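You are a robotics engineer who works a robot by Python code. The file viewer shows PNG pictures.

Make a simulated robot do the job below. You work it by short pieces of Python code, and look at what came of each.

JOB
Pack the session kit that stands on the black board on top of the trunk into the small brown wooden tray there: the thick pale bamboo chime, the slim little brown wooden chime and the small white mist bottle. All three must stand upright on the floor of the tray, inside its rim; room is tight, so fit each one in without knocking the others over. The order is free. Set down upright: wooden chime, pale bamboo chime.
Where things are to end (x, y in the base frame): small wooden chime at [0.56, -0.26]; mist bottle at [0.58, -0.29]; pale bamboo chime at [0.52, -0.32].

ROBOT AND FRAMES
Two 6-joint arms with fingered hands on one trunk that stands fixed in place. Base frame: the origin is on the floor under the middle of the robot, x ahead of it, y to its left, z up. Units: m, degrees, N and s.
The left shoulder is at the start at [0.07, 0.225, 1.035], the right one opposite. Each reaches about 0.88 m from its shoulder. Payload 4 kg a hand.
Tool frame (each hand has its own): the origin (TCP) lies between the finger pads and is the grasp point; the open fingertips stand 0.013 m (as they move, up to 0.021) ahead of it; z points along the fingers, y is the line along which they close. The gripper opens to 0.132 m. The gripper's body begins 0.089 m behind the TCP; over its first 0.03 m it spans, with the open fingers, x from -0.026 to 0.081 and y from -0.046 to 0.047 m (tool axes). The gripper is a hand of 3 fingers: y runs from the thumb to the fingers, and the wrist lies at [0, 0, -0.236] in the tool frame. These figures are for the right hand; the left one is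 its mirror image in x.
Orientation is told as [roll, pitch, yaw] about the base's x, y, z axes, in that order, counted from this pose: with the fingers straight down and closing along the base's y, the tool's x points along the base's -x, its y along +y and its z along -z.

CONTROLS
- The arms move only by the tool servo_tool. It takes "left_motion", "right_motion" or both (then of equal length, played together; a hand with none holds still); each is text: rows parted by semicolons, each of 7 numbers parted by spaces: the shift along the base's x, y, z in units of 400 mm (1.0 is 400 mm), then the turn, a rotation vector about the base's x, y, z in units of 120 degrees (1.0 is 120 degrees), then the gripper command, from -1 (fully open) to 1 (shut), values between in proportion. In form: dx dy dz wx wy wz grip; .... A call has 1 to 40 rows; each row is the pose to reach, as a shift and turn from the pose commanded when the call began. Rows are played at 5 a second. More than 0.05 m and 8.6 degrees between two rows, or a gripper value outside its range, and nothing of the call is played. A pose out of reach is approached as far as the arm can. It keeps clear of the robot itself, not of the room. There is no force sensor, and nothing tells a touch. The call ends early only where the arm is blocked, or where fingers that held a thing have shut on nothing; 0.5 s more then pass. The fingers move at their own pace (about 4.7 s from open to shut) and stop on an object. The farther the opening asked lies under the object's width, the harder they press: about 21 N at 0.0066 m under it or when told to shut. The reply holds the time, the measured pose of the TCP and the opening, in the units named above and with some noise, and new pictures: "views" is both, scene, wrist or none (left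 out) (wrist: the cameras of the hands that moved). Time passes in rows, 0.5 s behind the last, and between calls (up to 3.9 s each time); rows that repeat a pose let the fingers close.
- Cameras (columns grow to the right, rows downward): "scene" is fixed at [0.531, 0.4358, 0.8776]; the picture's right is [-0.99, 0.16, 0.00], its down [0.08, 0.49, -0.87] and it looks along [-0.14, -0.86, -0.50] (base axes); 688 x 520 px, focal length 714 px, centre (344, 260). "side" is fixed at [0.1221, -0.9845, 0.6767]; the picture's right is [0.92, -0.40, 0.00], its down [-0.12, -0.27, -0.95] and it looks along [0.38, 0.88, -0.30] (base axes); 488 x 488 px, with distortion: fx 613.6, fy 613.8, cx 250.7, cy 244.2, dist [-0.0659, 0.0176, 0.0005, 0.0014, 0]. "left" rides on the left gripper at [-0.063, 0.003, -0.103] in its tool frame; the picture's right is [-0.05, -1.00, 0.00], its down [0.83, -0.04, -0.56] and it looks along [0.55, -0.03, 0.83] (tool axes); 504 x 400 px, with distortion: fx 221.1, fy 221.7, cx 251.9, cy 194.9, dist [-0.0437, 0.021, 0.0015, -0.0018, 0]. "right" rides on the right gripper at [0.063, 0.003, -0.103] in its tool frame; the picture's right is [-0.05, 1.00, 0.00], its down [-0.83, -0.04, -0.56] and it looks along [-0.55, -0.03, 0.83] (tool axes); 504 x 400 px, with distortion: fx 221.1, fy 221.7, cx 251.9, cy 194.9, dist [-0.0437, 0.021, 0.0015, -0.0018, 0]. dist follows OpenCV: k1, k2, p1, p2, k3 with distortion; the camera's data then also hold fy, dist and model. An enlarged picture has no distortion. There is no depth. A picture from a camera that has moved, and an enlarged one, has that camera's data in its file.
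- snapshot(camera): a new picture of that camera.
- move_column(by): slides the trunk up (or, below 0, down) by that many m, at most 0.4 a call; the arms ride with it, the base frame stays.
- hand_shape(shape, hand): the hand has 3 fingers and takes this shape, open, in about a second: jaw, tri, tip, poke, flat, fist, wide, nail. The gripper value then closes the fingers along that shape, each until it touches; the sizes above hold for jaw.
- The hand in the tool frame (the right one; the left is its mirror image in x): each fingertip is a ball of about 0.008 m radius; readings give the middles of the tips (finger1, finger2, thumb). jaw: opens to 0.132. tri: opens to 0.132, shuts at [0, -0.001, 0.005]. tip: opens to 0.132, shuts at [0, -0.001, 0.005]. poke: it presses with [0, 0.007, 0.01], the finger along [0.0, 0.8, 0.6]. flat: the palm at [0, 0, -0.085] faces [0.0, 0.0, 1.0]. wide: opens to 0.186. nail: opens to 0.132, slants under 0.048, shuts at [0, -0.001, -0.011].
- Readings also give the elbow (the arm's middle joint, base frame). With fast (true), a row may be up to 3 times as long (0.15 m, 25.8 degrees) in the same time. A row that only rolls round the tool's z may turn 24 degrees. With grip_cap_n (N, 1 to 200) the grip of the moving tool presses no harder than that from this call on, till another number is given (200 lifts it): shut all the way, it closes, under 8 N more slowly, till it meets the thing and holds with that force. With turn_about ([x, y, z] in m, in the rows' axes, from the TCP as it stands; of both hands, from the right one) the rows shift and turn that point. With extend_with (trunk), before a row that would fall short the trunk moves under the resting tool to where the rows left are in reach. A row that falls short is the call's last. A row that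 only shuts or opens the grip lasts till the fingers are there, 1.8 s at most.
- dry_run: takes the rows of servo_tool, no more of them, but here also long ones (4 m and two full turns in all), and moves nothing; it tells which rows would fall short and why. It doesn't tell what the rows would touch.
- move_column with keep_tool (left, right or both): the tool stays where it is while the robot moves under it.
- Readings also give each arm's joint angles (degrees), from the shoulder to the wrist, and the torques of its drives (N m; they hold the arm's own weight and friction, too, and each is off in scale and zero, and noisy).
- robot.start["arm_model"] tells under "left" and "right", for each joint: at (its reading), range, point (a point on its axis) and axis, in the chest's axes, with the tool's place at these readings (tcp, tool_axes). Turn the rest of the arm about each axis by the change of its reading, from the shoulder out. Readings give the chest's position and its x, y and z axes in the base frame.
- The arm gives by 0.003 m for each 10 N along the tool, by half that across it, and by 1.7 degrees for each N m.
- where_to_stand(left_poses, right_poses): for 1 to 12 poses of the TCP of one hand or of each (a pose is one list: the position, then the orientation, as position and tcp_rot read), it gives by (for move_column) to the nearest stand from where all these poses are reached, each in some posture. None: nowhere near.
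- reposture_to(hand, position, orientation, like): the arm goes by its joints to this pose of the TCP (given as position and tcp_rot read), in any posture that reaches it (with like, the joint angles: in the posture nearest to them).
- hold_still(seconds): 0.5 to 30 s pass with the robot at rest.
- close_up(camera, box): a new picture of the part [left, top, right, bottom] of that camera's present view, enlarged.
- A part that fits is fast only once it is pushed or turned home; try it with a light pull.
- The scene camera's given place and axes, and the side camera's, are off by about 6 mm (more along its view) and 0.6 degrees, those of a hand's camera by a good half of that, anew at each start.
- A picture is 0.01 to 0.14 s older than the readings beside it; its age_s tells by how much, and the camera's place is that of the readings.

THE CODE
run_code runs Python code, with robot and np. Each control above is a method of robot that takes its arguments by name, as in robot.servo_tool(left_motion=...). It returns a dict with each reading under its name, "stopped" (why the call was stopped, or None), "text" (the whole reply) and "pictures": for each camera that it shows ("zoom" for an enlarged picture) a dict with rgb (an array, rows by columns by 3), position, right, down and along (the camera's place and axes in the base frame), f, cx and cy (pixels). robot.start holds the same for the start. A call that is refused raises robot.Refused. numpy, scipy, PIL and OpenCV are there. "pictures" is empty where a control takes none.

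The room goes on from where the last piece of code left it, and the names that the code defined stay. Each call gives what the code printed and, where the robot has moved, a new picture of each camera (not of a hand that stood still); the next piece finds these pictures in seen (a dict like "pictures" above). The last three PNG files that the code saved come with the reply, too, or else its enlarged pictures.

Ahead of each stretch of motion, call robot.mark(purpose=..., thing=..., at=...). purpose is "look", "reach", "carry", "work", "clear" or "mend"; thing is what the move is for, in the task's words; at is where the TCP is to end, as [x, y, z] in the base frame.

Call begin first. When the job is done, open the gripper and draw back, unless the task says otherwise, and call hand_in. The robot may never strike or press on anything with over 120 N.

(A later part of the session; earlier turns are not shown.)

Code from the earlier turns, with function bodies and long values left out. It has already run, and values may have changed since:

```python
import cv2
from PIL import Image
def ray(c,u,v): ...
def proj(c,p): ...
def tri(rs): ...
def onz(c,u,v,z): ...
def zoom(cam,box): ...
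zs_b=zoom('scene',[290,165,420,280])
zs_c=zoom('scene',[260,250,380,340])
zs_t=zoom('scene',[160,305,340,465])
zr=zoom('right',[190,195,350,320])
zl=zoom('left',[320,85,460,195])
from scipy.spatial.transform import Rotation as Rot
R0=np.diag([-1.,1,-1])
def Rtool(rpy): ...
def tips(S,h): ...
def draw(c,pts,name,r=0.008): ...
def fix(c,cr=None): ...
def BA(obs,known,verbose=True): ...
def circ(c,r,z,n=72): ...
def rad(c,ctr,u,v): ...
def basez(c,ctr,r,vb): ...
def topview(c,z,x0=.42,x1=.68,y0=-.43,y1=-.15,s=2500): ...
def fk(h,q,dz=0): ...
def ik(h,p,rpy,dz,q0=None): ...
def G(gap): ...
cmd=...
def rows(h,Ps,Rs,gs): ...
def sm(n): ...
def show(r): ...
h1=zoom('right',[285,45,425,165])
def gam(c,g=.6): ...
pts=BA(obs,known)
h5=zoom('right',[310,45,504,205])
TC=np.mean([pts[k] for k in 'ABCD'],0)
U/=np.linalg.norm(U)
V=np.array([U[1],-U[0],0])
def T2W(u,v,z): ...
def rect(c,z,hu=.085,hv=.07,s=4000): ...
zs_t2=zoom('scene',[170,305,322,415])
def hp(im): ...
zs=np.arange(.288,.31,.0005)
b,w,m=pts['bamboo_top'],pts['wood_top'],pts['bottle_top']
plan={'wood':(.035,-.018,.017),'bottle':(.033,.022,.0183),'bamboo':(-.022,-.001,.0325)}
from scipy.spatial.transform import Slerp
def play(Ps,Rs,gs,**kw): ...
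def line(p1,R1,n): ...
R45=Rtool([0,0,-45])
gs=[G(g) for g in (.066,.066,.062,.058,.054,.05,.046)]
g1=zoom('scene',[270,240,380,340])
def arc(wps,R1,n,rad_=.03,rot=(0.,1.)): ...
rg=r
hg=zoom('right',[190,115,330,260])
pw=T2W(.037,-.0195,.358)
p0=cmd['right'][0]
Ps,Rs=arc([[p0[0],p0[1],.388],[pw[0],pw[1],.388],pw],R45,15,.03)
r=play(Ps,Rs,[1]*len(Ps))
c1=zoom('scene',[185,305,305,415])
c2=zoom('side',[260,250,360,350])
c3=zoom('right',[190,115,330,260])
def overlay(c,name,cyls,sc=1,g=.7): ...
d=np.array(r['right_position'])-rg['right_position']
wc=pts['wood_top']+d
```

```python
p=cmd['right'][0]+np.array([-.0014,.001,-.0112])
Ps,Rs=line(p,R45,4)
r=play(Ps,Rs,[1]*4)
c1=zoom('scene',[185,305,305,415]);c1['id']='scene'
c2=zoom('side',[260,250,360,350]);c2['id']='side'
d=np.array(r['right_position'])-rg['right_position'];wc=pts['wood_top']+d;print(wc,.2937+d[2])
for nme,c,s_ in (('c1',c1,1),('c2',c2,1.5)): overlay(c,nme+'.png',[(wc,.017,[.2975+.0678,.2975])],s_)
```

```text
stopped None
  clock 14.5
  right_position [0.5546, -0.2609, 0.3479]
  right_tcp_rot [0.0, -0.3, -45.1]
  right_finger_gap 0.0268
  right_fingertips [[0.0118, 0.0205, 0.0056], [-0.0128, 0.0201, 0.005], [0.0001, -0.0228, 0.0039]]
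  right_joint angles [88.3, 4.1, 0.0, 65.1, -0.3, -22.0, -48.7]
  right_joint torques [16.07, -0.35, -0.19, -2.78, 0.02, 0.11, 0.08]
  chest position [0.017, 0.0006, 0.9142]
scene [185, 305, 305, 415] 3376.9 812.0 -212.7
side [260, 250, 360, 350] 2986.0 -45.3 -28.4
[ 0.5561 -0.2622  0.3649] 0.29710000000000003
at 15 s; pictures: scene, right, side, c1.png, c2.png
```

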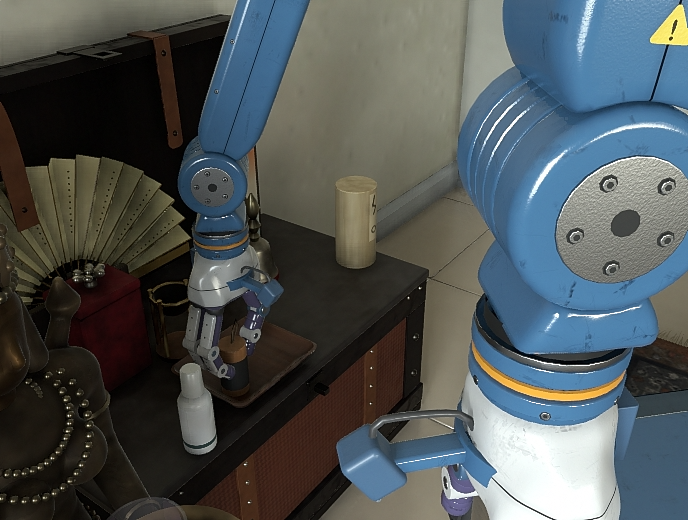

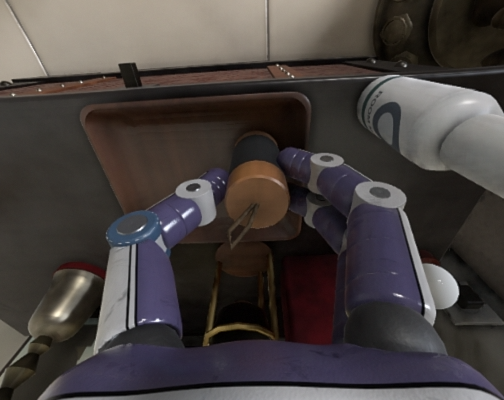

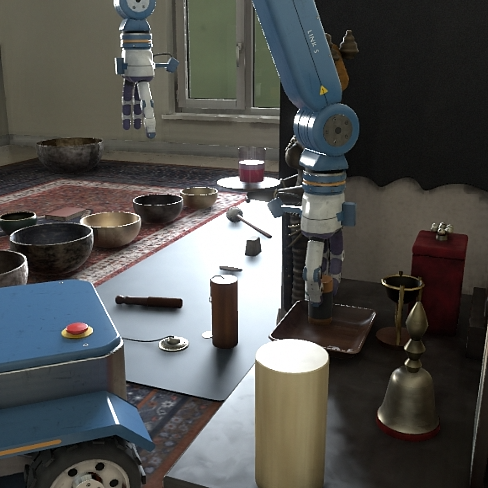

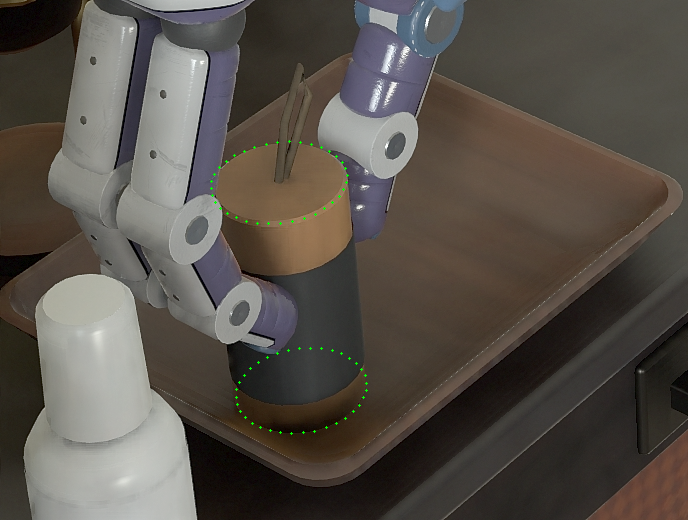

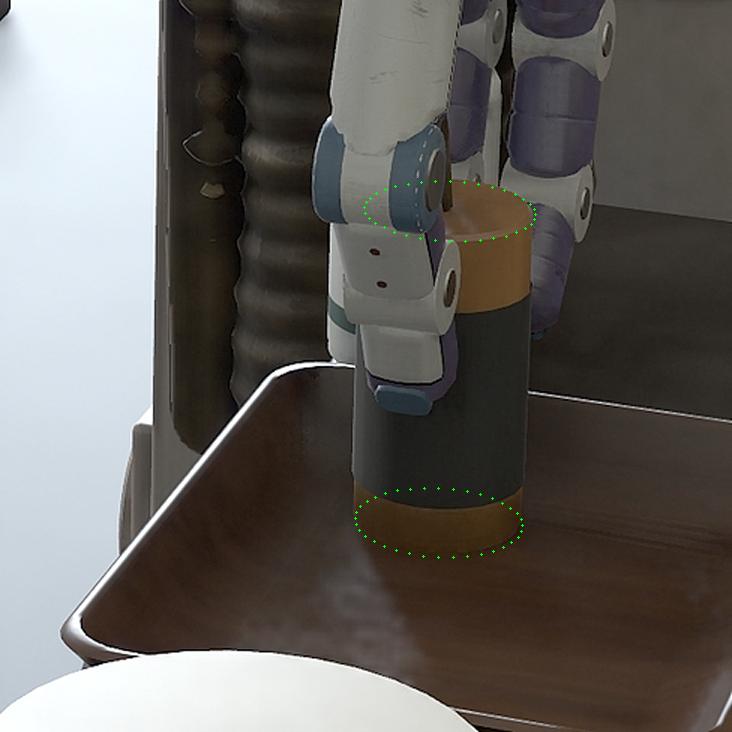

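```python
p0=cmd['right'][0].copy();mb=pts['bottle_top']
robot.mark(purpose='clear',thing='small wooden chime',at=[float(a) for a in p0])
r=play([p0],[R45],[G(.056)])
assert r['right_finger_gap']>.048
robot.mark(purpose='reach',thing='mist bottle',at=[float(mb[0]),float(mb[1]),.337])
pb=np.array([mb[0]-.001,mb[1],.405])
Ps,Rs=arc([[p0[0],p0[1],.442],[pb[0],pb[1],.442],pb],R45,13,.025)
print(np.array(Ps))
r=play(Ps,Rs,[G(.064)]*len(Ps))
c1=zoom('scene',[150,300,290,465]);c1['id']='scene'
c3=zoom('right',[165,95,350,260]);c3['id']='right'
for nme,c,s_ in (('c1',c1,1.3),('c3',c3,2)): overlay(c,nme+'.png',[(wc,.017,[.2975+.0678,.2975]),(mb,.0183,[.357,.296]),(mb,.0105,[.401])],s_)
```

```text
stopped None
  clock 15.7
  right_position [0.5543, -0.2608, 0.3478]
  right_tcp_rot [0.0, -0.3, -45.1]
  right_finger_gap 0.0559
  right_fingertips [[0.0118, 0.0353, 0.005], [-0.0116, 0.0356, 0.0046], [0.0005, -0.0371, 0.0039]]
  right_joint angles [88.3, 4.1, 0.0, 65.2, -0.3, -22.0, -48.7]
  right_joint torques [16.07, 0.64, -0.2, -2.85, 0.01, 0.04, 0.02]
  chest position [0.0171, 0.0006, 0.9142]
[[ 0.5528 -0.2606  0.3503]
 [ 0.5528 -0.2606  0.3601]
 [ 0.5528 -0.2606  0.375 ]
 [ 0.5528 -0.2606  0.3939]
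 [ 0.5528 -0.2606  0.4157]
 [ 0.5564 -0.2539  0.437 ]
 [ 0.567  -0.2335  0.442 ]
 [ 0.5779 -0.2127  0.442 ]
 [ 0.588  -0.1935  0.4416]
 [ 0.5953 -0.1795  0.4325]
 [ 0.597  -0.1762  0.4183]
 [ 0.5971 -0.1762  0.4085]
 [ 0.5971 -0.1762  0.405 ]]
stopped None
  clock 18.7
  right_position [0.5983, -0.1759, 0.4057]
  right_tcp_rot [-0.2, -0.2, -45.2]
  right_finger_gap 0.0634
  right_fingertips [[0.0116, 0.0389, 0.0049], [-0.0116, 0.0399, 0.0057], [0.0, -0.0409, 0.0049]]
  right_joint angles [94.1, -5.8, 0.0, 62.0, -0.1, -30.9, -38.9]
  right_joint torques [17.24, 0.43, 0.06, -3.48, 0.08, 0.11, 0.0]
  chest position [0.0171, 0.0005, 0.9142]
scene [150, 300, 290, 465] 2251.3 734.8 -126.1
right [165, 95, 350, 260] 523.1 237.5 240.2
at 19 s; pictures: scene, right, side, c1.png, c3.png
```

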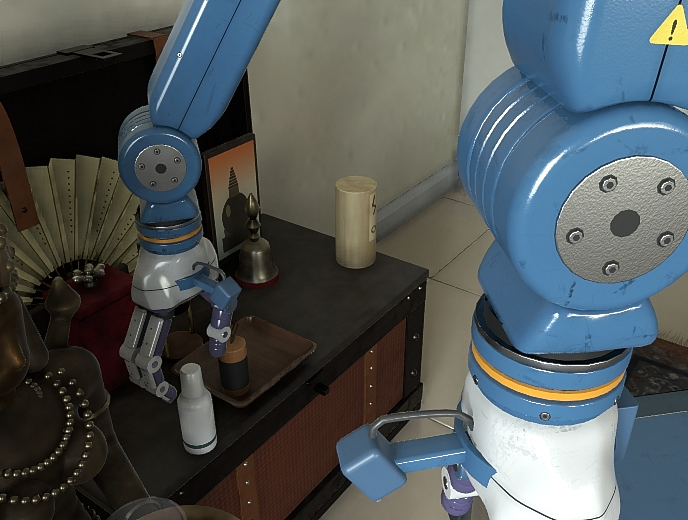

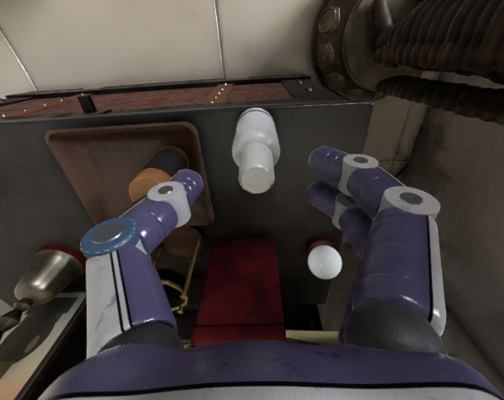

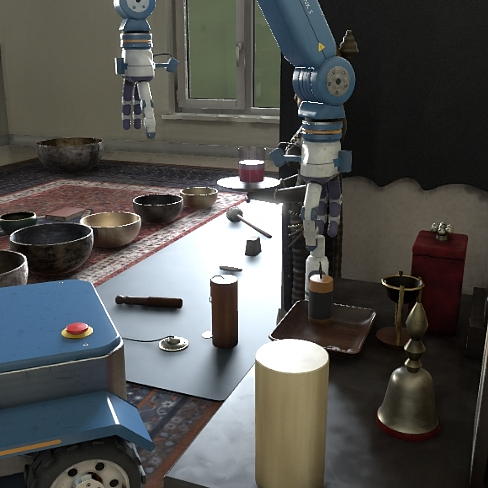

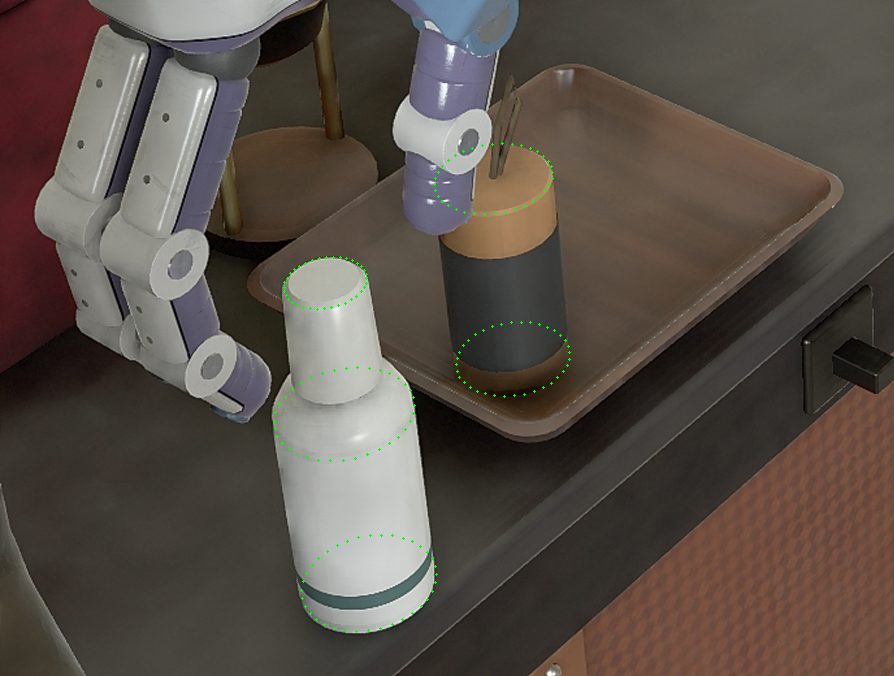

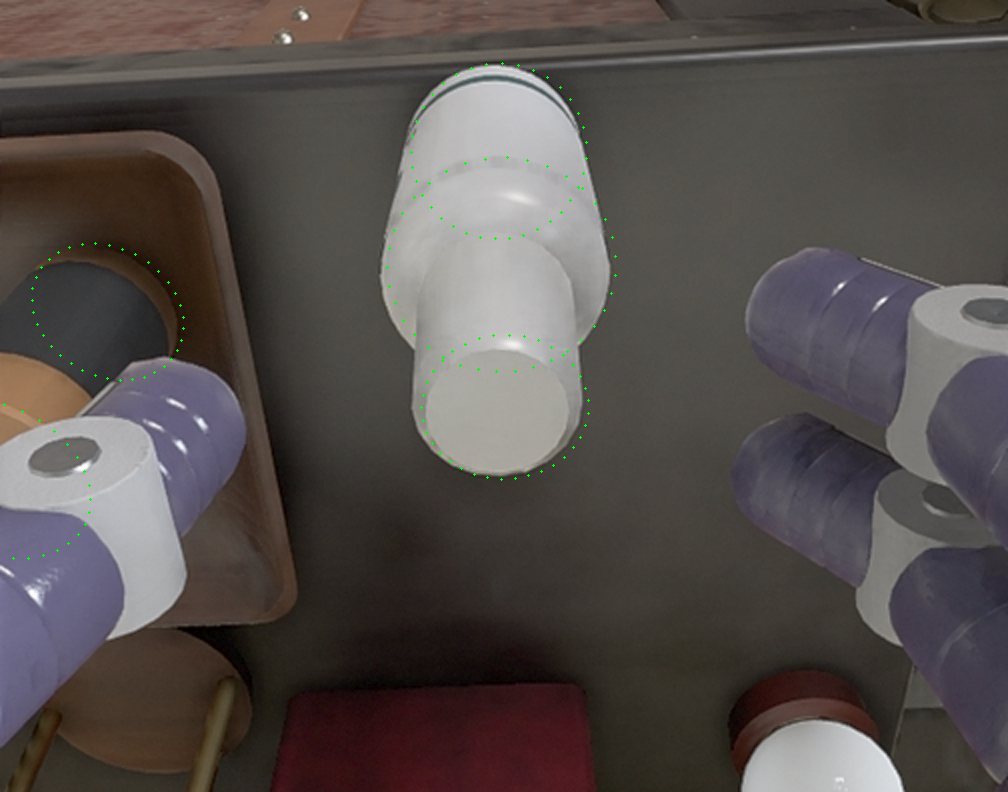

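```python
Ps,Rs=line([.5969,-.1768,.338],R45,7)
gs=[G(g) for g in (.064,.064,.064,.06,.056,.052,.048)]
r=play(Ps+[Ps[-1]],Rs+[Rs[-1]],gs+[1],grip_cap_n=10)
rg=r
c1=zoom('scene',[150,330,270,465]);c1['id']='scene'
c3=zoom('right',[165,115,350,320]);c3['id']='right'
for nme,c,s_ in (('c1',c1,1.3),('c3',c3,2)): overlay(c,nme+'.png',[(wc,.017,[.2975+.0678,.2975]),(mb,.0183,[.357,.296]),(mb,.0105,[.401])],s_)
```

```text
stopped None
  clock 22.3
  right_position [0.5972, -0.1755, 0.3403]
  right_tcp_rot [-0.1, -0.2, -45.2]
  right_finger_gap 0.0289
  right_fingertips [[0.0119, 0.0235, 0.0051], [-0.0125, 0.0224, 0.0046], [0.0001, -0.0217, 0.0041]]
  right_joint angles [80.7, -5.1, 0.0, 46.4, -2.3, -33.2, -38.0]
  right_joint torques [15.84, -1.03, -0.04, -3.19, 0.04, 0.12, 0.06]
  chest position [0.0168, 0.0007, 0.9143]
scene [150, 330, 270, 465] 2751.5 860.1 -269.6
right [165, 115, 350, 320] 420.9 240.3 154.2
at 22 s; pictures: scene, right, side, c1.png, c3.png
```

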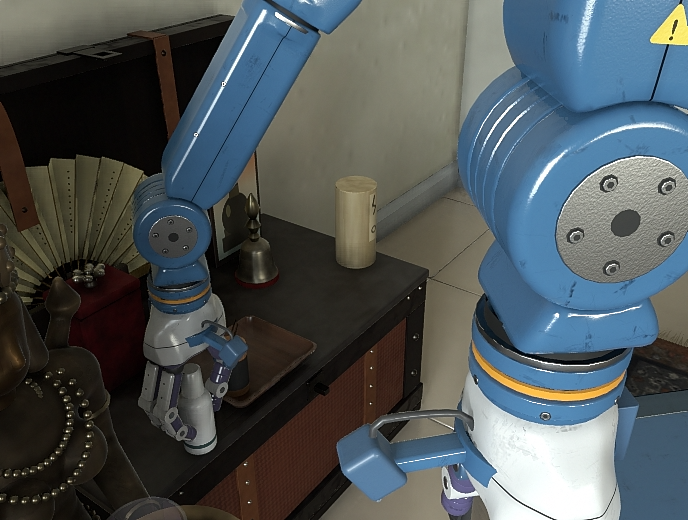

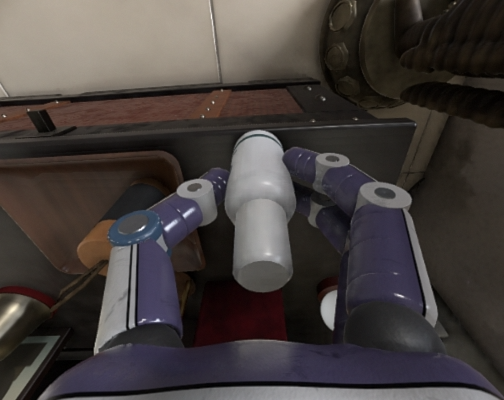

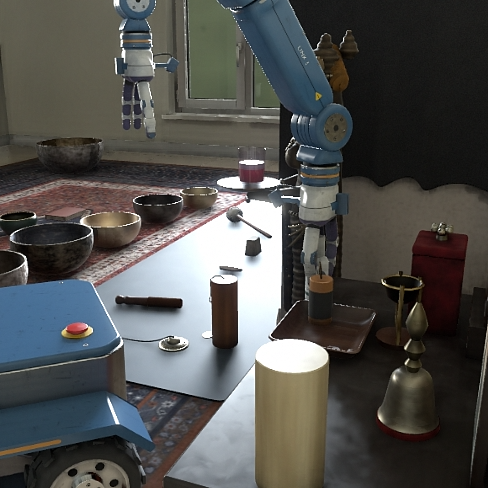

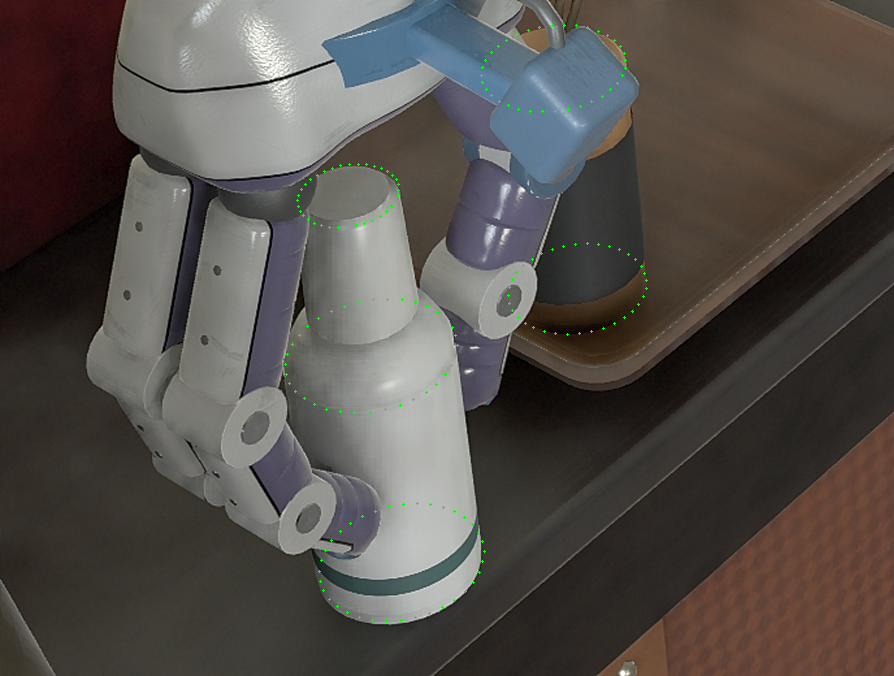

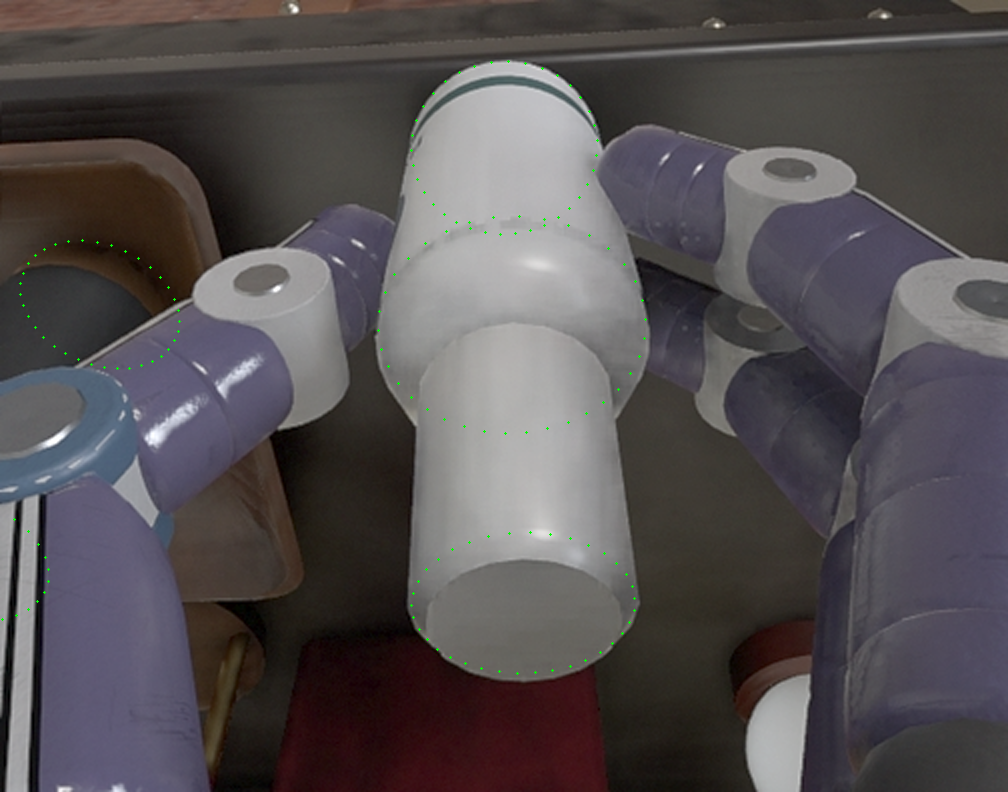

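```python
p0=cmd['right'][0].copy();off=np.array([.002,-.0007,0])
pt=T2W(.033,.024,.366)-off
Ps,Rs=arc([[p0[0],p0[1],.418],T2W(.085,.012,.424)-off,[pt[0],pt[1],.418],pt],R45,17,.035)
print(np.array([[(p-TC)@U,(p-TC)@V,p[2]] for p in Ps]))
robot.mark(purpose='carry',thing='mist bottle',at=[float(pt[0]),float(pt[1]),.343])
r=play(Ps,Rs,[1]*len(Ps))
c1=zoom('scene',[165,300,300,415]);c1['id']='scene'
c2=zoom('side',[290,240,400,350]);c2['id']='side'
c3=zoom('right',[165,65,350,300]);c3['id']='right'
d=np.array(r['right_position'])-rg['right_position'];mc=mb+d;print(mc,.2937+d[2],(mc-TC)@U,(mc-TC)@V)
for nme,c,s_ in (('c1',c1,1),('c2',c2,1.5),('c3',c3,2)): overlay(c,nme+'.png',[(wc,.017,[.2975+.0678,.2975]),(mc,.0183,[.357+d[2],.296+d[2]]),(mc,.0105,[.401+d[2]])],s_)
```

```text
[[ 0.1272 -0.0492  0.3403]
 [ 0.1272 -0.0492  0.347 ]
 [ 0.1272 -0.0492  0.3573]
 [ 0.1272 -0.0492  0.3708]
 [ 0.1271 -0.0491  0.3869]
 [ 0.1244 -0.0455  0.4043]
 [ 0.1161 -0.0339  0.4171]
 [ 0.1044 -0.0179  0.4212]
 [ 0.0909 -0.0023  0.4224]
 [ 0.0745  0.0097  0.4223]
 [ 0.0564  0.0165  0.4207]
 [ 0.0409  0.0201  0.4128]
 [ 0.0338  0.0217  0.3987]
 [ 0.0321  0.0221  0.3853]
 [ 0.0321  0.0221  0.375 ]
 [ 0.0321  0.0221  0.3683]
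 [ 0.0321  0.0221  0.366 ]]
stopped None
  clock 25.9
  right_position [0.5819, -0.2944, 0.3661]
  right_tcp_rot [-0.3, -0.2, -45.1]
  right_finger_gap 0.0288
  right_fingertips [[0.0119, 0.0235, 0.0051], [-0.0125, 0.0224, 0.0046], [0.0001, -0.0217, 0.0041]]
  right_joint angles [88.1, 7.6, 0.0, 58.3, 0.2, -28.7, -52.7]
  right_joint torques [17.18, -0.07, -0.11, -3.34, 0.04, 0.09, 0.03]
  chest position [0.0172, 0.0006, 0.9142]
scene [165, 300, 300, 415] 3230.1 848.2 -180.9
side [290, 240, 400, 350] 2705.6 -173.3 18.9
right [165, 65, 350, 300] 366.1 241.8 219.4
[ 0.5828 -0.2951  0.4277] 0.3195 0.033504627511163225 0.024310902400246713
at 26 s; pictures: scene, right, side, c1.png, c2.png, c3.png
```

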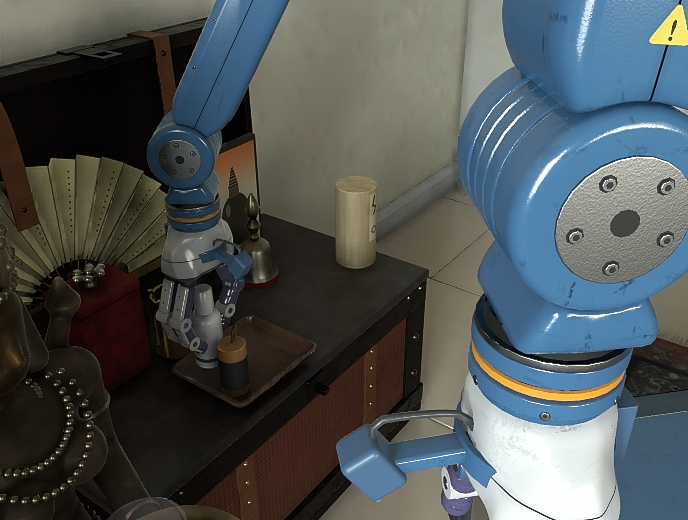

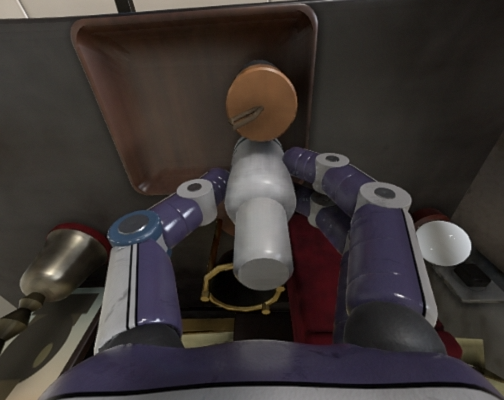

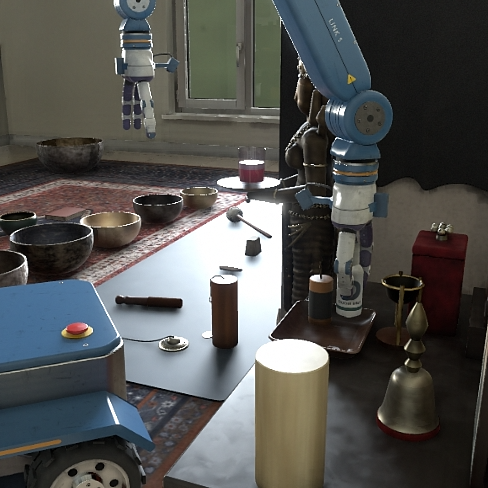

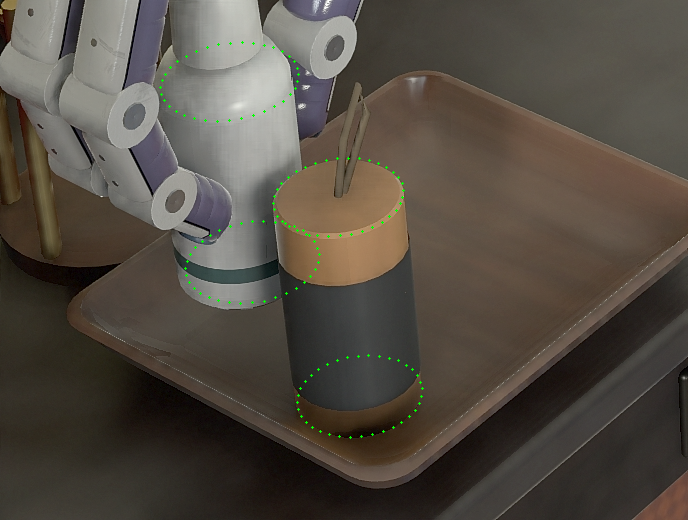

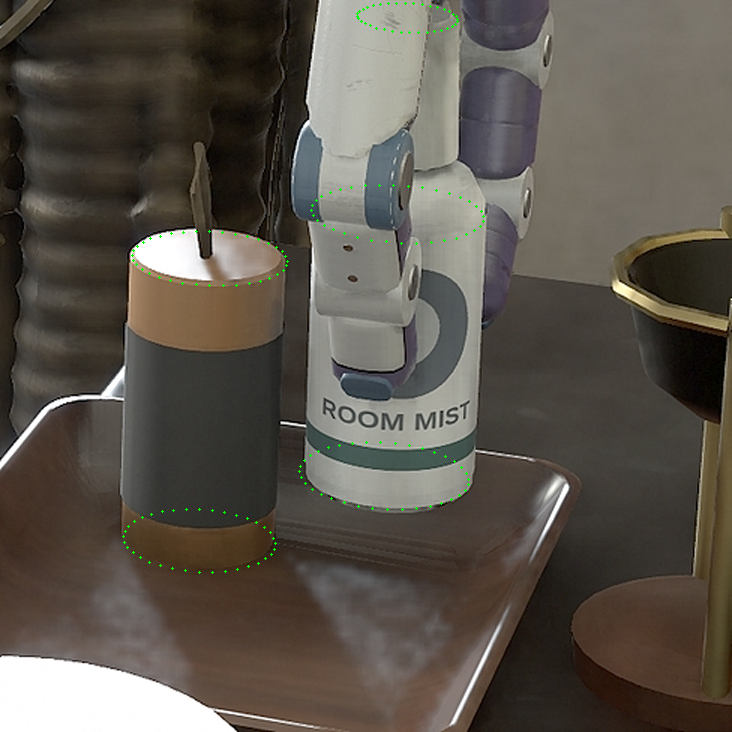

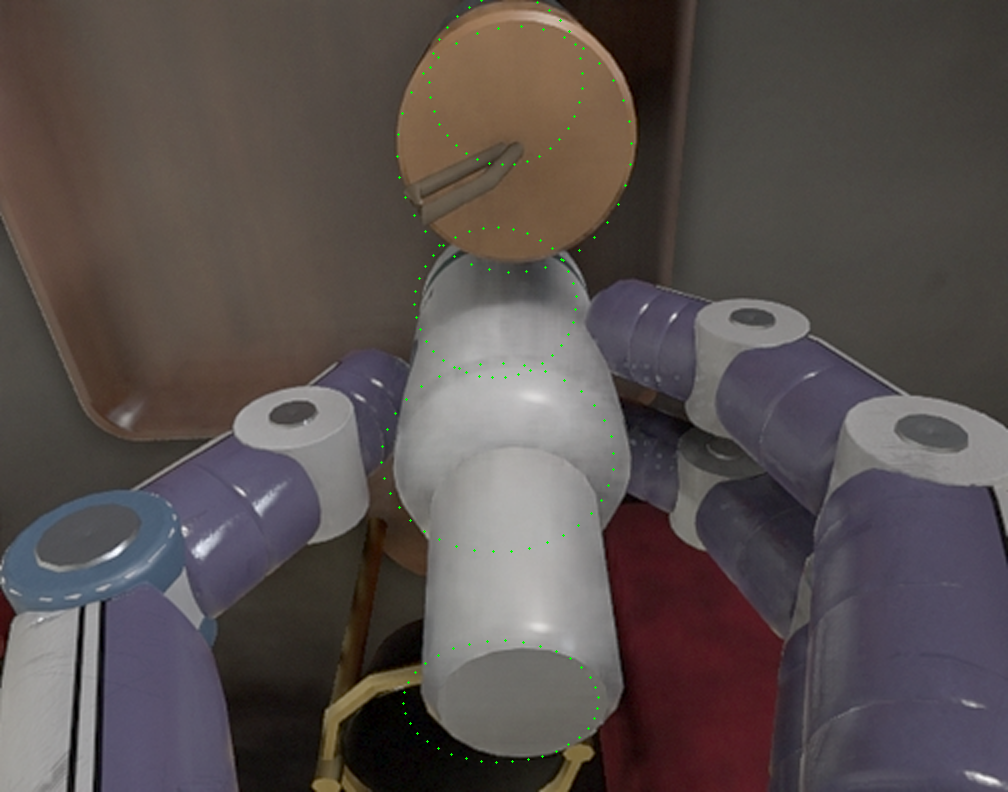

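```python
p=cmd['right'][0]-.0018*U-.0018*V+np.array([0,0,-.0232])
Ps,Rs=line(p,R45,6)
r=play(Ps,Rs,[1]*6)
c1=zoom('scene',[165,300,300,415]);c1['id']='scene'
c2=zoom('side',[290,240,400,350]);c2['id']='side'
d=np.array(r['right_position'])-rg['right_position'];mc=mb+d+.0018*U;print(mc,.2937+d[2],(mc-TC)@U,(mc-TC)@V)
for nme,c,s_ in (('c1',c1,1),('c2',c2,1.5)): overlay(c,nme+'.png',[(wc,.017,[.2975+.0678,.2975]),(mc,.0183,[.357+.0038,.296+.0038]),(mc,.0105,[.401+.0038])],s_)
```

```text
stopped None
  clock 27.4
  right_position [0.5793, -0.2932, 0.3449]
  right_tcp_rot [-0.1, -0.3, -45.2]
  right_finger_gap 0.0288
  right_fingertips [[0.0119, 0.0235, 0.0051], [-0.0125, 0.0224, 0.0046], [0.0001, -0.0217, 0.0041]]
  right_joint angles [84.2, 7.4, 0.0, 54.4, 1.2, -28.6, -53.2]
  right_joint torques [16.31, -0.06, -0.13, -2.95, 0.08, 0.05, -0.02]
  chest position [0.017, 0.0007, 0.9142]
scene [165, 300, 300, 415] 3230.1 848.2 -180.9
side [290, 240, 400, 350] 2705.6 -173.3 18.9
[ 0.5814 -0.2926  0.4065] 0.2983 0.03431658361568501 0.021623195336482538
at 27 s; pictures: scene, right, side, c1.png, c2.png
```

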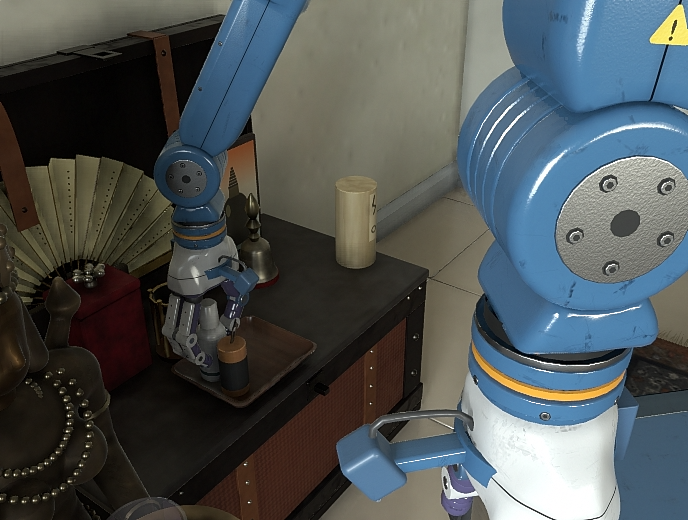

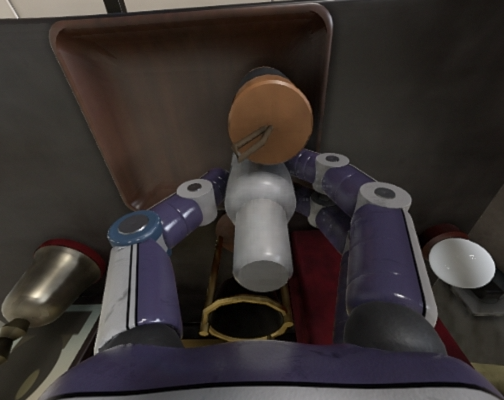

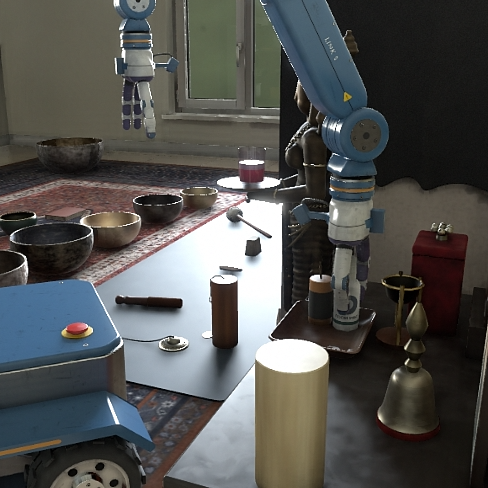

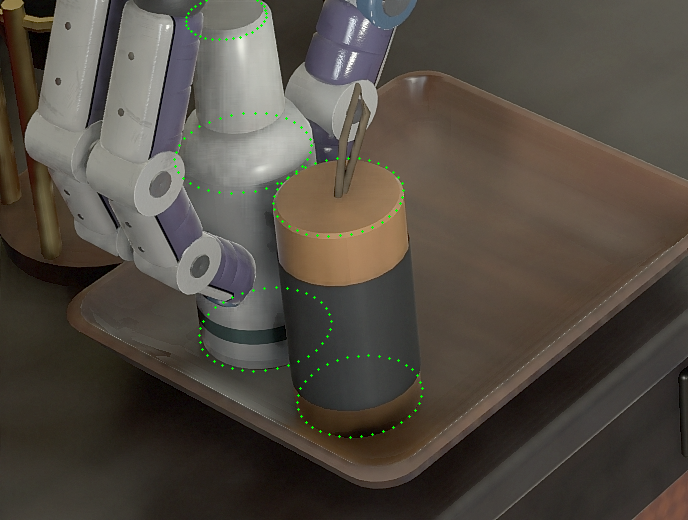

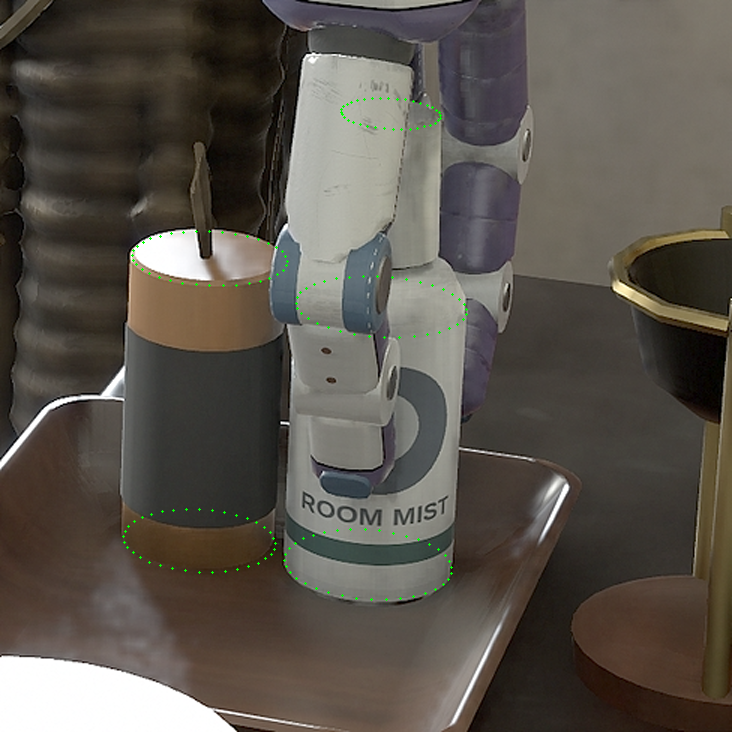

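```python
p0=cmd['right'][0].copy();bb=pts['bamboo_top'];RB=Rtool([0,0,38])
xd=RB[:,0]
pb=np.array([bb[0],bb[1],.42])
Ps,Rs=arc([[p0[0],p0[1],.448],np.r_[(bb-.06*xd)[:2],.448],pb],RB,22,.028,rot=(.25,.78))
q=np.array(r['right_joint angles']);dp=np.array(r['right_position'])-fk('right',q,-.125)[0];print(dp)
for p,R in zip(Ps+[np.r_[bb[:2],.392]],Rs+[RB]):
    e=Rot.from_matrix(R@R0).as_euler('xyz',degrees=True)
    q,_=ik('right',p-[.004,0,0],e,-.125,q);print(p,e[2].round(1),q.round(0))
print(robot.dry_run(right_motion=rows('right',Ps+[np.r_[bb[:2],.392]],Rs+[RB],[G(.1)]*(len(Ps)+1)))['text'])
```

```text
[ 0.0071  0.0025 -0.0065]
[ 0.5776 -0.2945  0.3455] -45.0 [ 82.   7.  -0.  50.   2. -32. -54.]
[ 0.5776 -0.2945  0.3532] -45.0 [ 84.   7.  -0.  52.   2. -31. -54.]
[ 0.5776 -0.2945  0.3655] -45.0 [ 86.   7.  -0.  55.   1. -31. -53.]
[ 0.5776 -0.2945  0.3818] -45.0 [ 89.   8.   0.  59.   0. -30. -53.]
[ 0.5776 -0.2945  0.4016] -45.0 [ 93.   8.  -0.  63.  -1. -30. -52.]
[ 0.5775 -0.2947  0.4245] -45.0 [ 97.   8.  -0.  67.  -2. -30. -51.]
[ 0.5697 -0.3047  0.445 ] -45.0 [102.  10.  -0.  72.  -4. -29. -51.]
[ 0.5531 -0.3259  0.448 ] -37.1 [104.  14.  -0.  77.  -7. -27. -60.]
[ 0.5354 -0.3487  0.448 ] -27.0 [105.  18.  -0.  80. -11. -25. -70.]
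[ 0.517  -0.3723  0.448 ] -16.5 [106.  22.  -0.  83. -16. -23. -80.]
[ 0.4982 -0.3963  0.448 ] -5.8 [108.  27.  -0.  86. -22. -22. -89.]
[ 0.4795 -0.4203  0.448 ] 4.8 [109.  32.  -0.  88. -29. -21. -98.]
[ 0.4611 -0.4439  0.448 ] 15.3 [ 110.   38.   -0.   89.  -36.  -21. -107.]
[ 0.4434 -0.4667  0.448 ] 25.4 [ 112.   43.   -0.   90.  -43.  -22. -116.]
[ 0.4265 -0.4883  0.448 ] 35.0 [ 113.   48.   -0.   90.  -49.  -23. -125.]
[ 0.4107 -0.5082  0.4475] 38.0 [ 115.   53.   -0.   90.  -54.  -25. -128.]
[ 0.3953 -0.5245  0.4434] 38.0 [ 116.   58.   -0.   90.  -57.  -26. -128.]
[ 0.3813 -0.5366  0.4365] 38.0 [ 116.   61.   -0.   89.  -60.  -26. -129.]
[ 0.3696 -0.5457  0.4296] 38.0 [ 115.   63.   -0.   89.  -61.  -26. -131.]
[ 0.3608 -0.5526  0.4244] 38.0 [ 115.   64.   -0.   88.  -61.  -25. -132.]
[ 0.3553 -0.5569  0.4211] 38.0 [ 114.   65.   -0.   88.  -61.  -25. -133.]
[ 0.3534 -0.5584  0.42  ] 38.0 [ 114.   66.   -0.   88.  -61.  -25. -133.]
[ 0.3534 -0.5584  0.392 ] 38.0 [ 104.   59.   -0.   83.  -41.  -19. -146.]
every row is in reach
right fingertips at the last pose, as now bent (base frame): [[0.33, -0.547, 0.388], [0.35, -0.533, 0.388], [0.368, -0.575, 0.389]]
at 27 s; pictures: scene, side
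```

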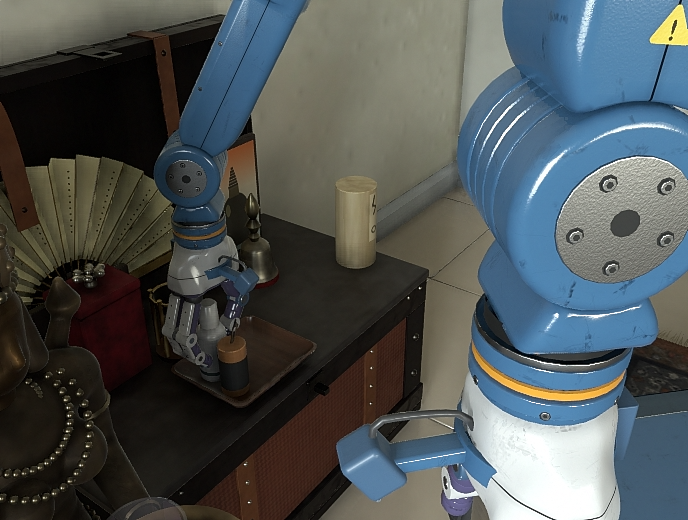

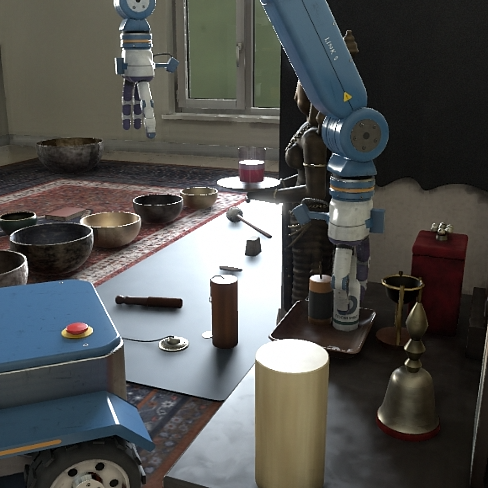

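```python
robot.mark(purpose='clear',thing='mist bottle',at=[float(a) for a in p0])
r=play([p0],[R45],[G(.056)])
assert r['right_finger_gap']>.05
pb=np.array([bb[0],bb[1],.425])
Ps,Rs=arc([[p0[0],p0[1],.45],np.r_[(bb-.04*xd)[:2],.45],pb],RB,24,.028,rot=(.23,.88))
gs=[G(np.interp(i,[4,14],[.058,.104])) for i in range(24)]
robot.mark(purpose='reach',thing='pale bamboo chime',at=[float(bb[0]),float(bb[1]),.392])
r=play(Ps,Rs,gs)
c1=zoom('scene',[165,285,325,415]);c1['id']='scene'
c2=zoom('side',[190,260,400,440]);c2['id']='side'
c3=zoom('right',[110,85,400,290]);c3['id']='right'
cy=[(wc,.017,[.2975+.0678,.2975]),(mc,.0183,[.357+.0038,.296+.0038]),(mc,.0105,[.401+.0038])]
for nme,c,s_ in (('c1',c1,1),('c2',c2,1.5),('c3',c3,2)): overlay(c,nme+'.png',cy+[(bb,.0325,[.4245,.2937])],s_)
```

```text
stopped None
  clock 28.5
  right_position [0.5791, -0.293, 0.3447]
  right_tcp_rot [0.0, -0.2, -45.1]
  right_finger_gap 0.0557
  right_fingertips [[0.0116, 0.036, 0.0046], [-0.012, 0.0364, 0.005], [0.0004, -0.0364, 0.0041]]
  right_joint angles [84.2, 7.4, 0.0, 54.5, 1.2, -28.6, -53.2]
  right_joint torques [16.43, 0.42, -0.12, -3.52, 0.03, 0.05, 0.04]
  chest position [0.0171, 0.0006, 0.9142]
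stopped None
  clock 33.8
  right_position [0.3679, -0.5486, 0.4344]
  right_tcp_rot [-1.2, -2.5, 35.1]
  right_finger_gap 0.1061
  right_fingertips [[0.0117, 0.0597, 0.0064], [-0.0121, 0.0601, 0.0052], [0.0001, -0.073, 0.0008]]
  right_joint angles [120.6, 70.8, 0.0, 91.1, -71.4, -26.5, -124.1]
  right_joint torques [-1.62, -0.77, -0.01, 3.94, 1.09, -0.99, 0.0]
  chest position [0.0152, 0.0031, 0.9142]
scene [165, 285, 325, 415] 2857.4 740.0 -100.0
side [190, 260, 400, 440] 1413.8 141.0 -1.9
right [110, 85, 400, 290] 375.8 245.3 211.3
at 34 s; pictures: scene, right, side, c1.png, c2.png, c3.png
```

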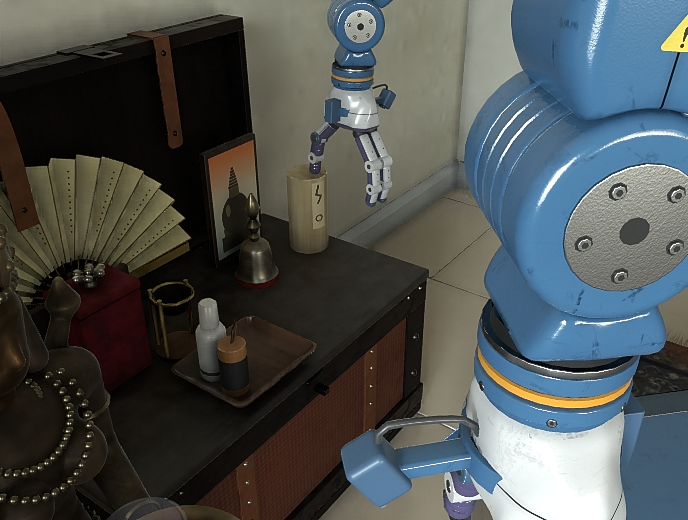

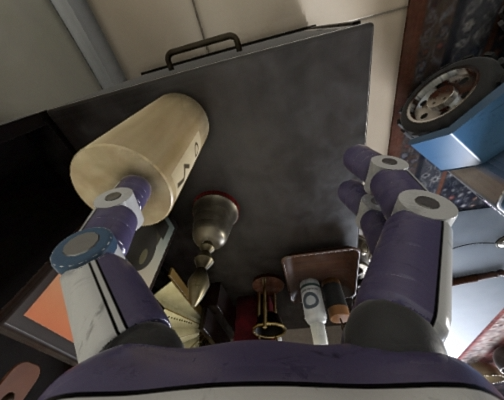

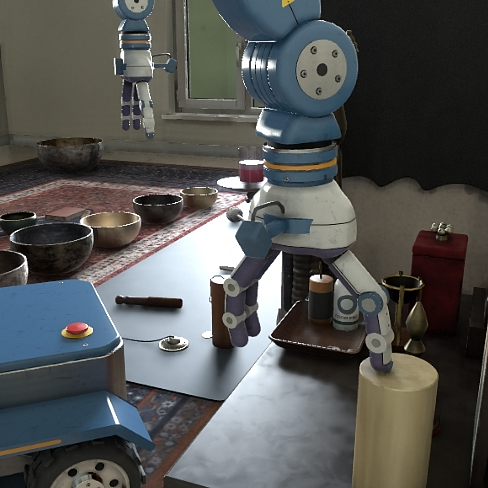

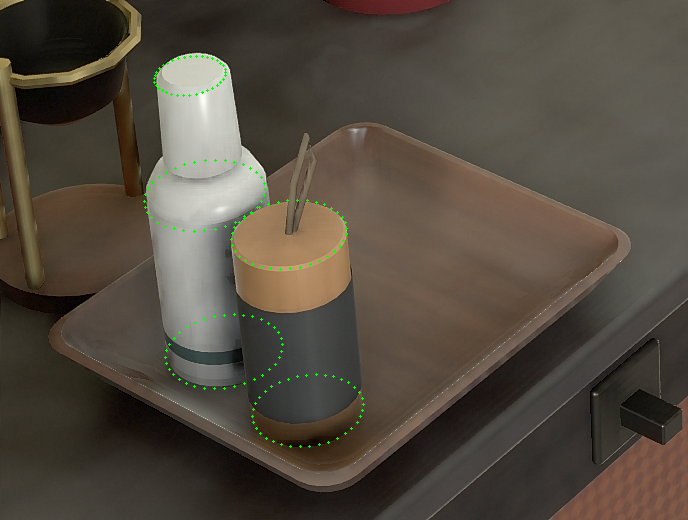

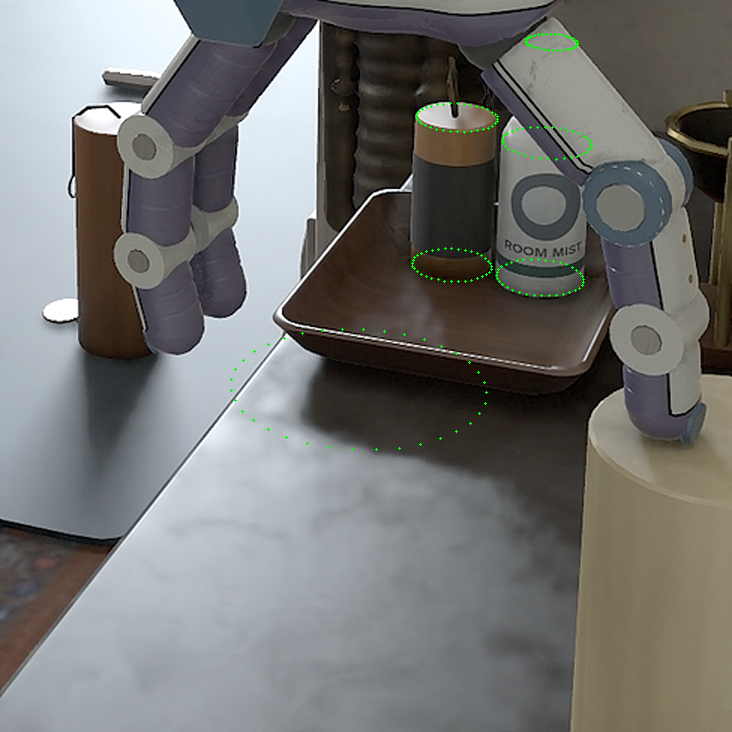

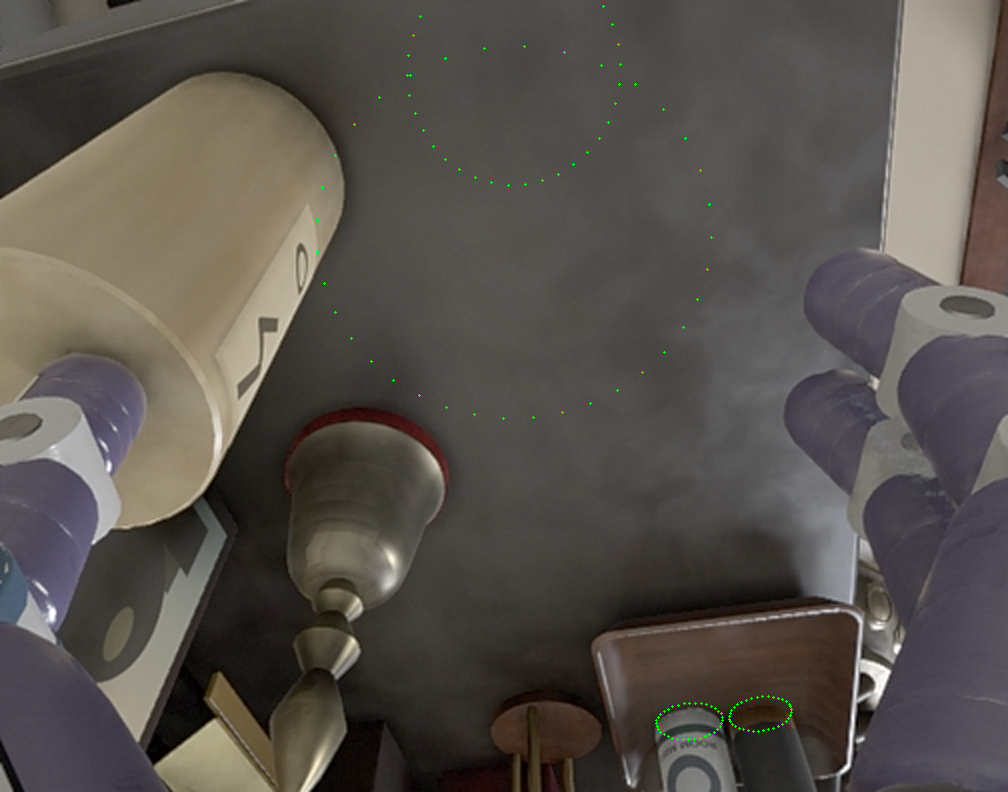

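```python
print(r['text'])
r_m=r
b1=zoom('scene',[255,140,375,265]);b1['id']='scene'
b2=zoom('side',[325,325,488,488]);b2['id']='side'
b3=zoom('right',[40,75,250,245]);b3['id']='right'
print(tips(r,'right'))
```

```text
clock: 33.8
left_position: [0.417, 0.2281, 0.5398]
left_tcp_rot: [0.0, -0.5, 0.4]
left_finger_gap: 0.1319
left_shape: jaw
left_fingertips: [[-0.0117, 0.0734, 0.0041], [0.0126, 0.0738, 0.0051], [0.0, -0.0748, 0.0043]]
left_joint angles: [129.4, 0.0, 0.0, 123.3, -3.1, -4.7, 93.4]
left_joint torques: [17.6, -1.0, 0.44, -0.24, 0.32, 0.09, -0.04]
left_elbow: [0.3407, 0.2266, 1.0918]
right_position: [0.3679, -0.5486, 0.4344]
right_tcp_rot: [-1.2, -2.5, 35.1]
right_finger_gap: 0.1061
right_shape: jaw
right_fingertips: [[0.0117, 0.0597, 0.0064], [-0.0121, 0.0601, 0.0052], [0.0001, -0.073, 0.0008]]
right_joint angles: [120.6, 70.8, 0.0, 91.1, -71.4, -26.5, -124.1]
right_joint torques: [-1.62, -0.77, -0.01, 3.94, 1.09, -0.99, 0.0]
right_elbow: [0.1771, -0.5279, 0.9399]
right joints allow a turn about the tool's z of: [300.0, -40.0]
trunk travel left (down, up): [-0.443, 0.397]
chest position: [0.0152, 0.0031, 0.9142]
chest axes: [[0.9999, 0.0, -0.016], [-0.0001, 1.0, -0.0044], [0.016, 0.0044, 0.9999]]
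scene [255, 140, 375, 265] 2971.7 464.6 499.2
side [325, 325, 488, 488] 1791.9 -217.1 -236.5
right [40, 75, 250, 245] 505.8 500.6 279.9
[[ 0.3244 -0.5064  0.4262]
 [ 0.3435 -0.4924  0.4285]
 [ 0.4098 -0.6084  0.4351]]
at 36 s; pictures: 084_zoom.png, 085_zoom.png, 086_zoom.png
```

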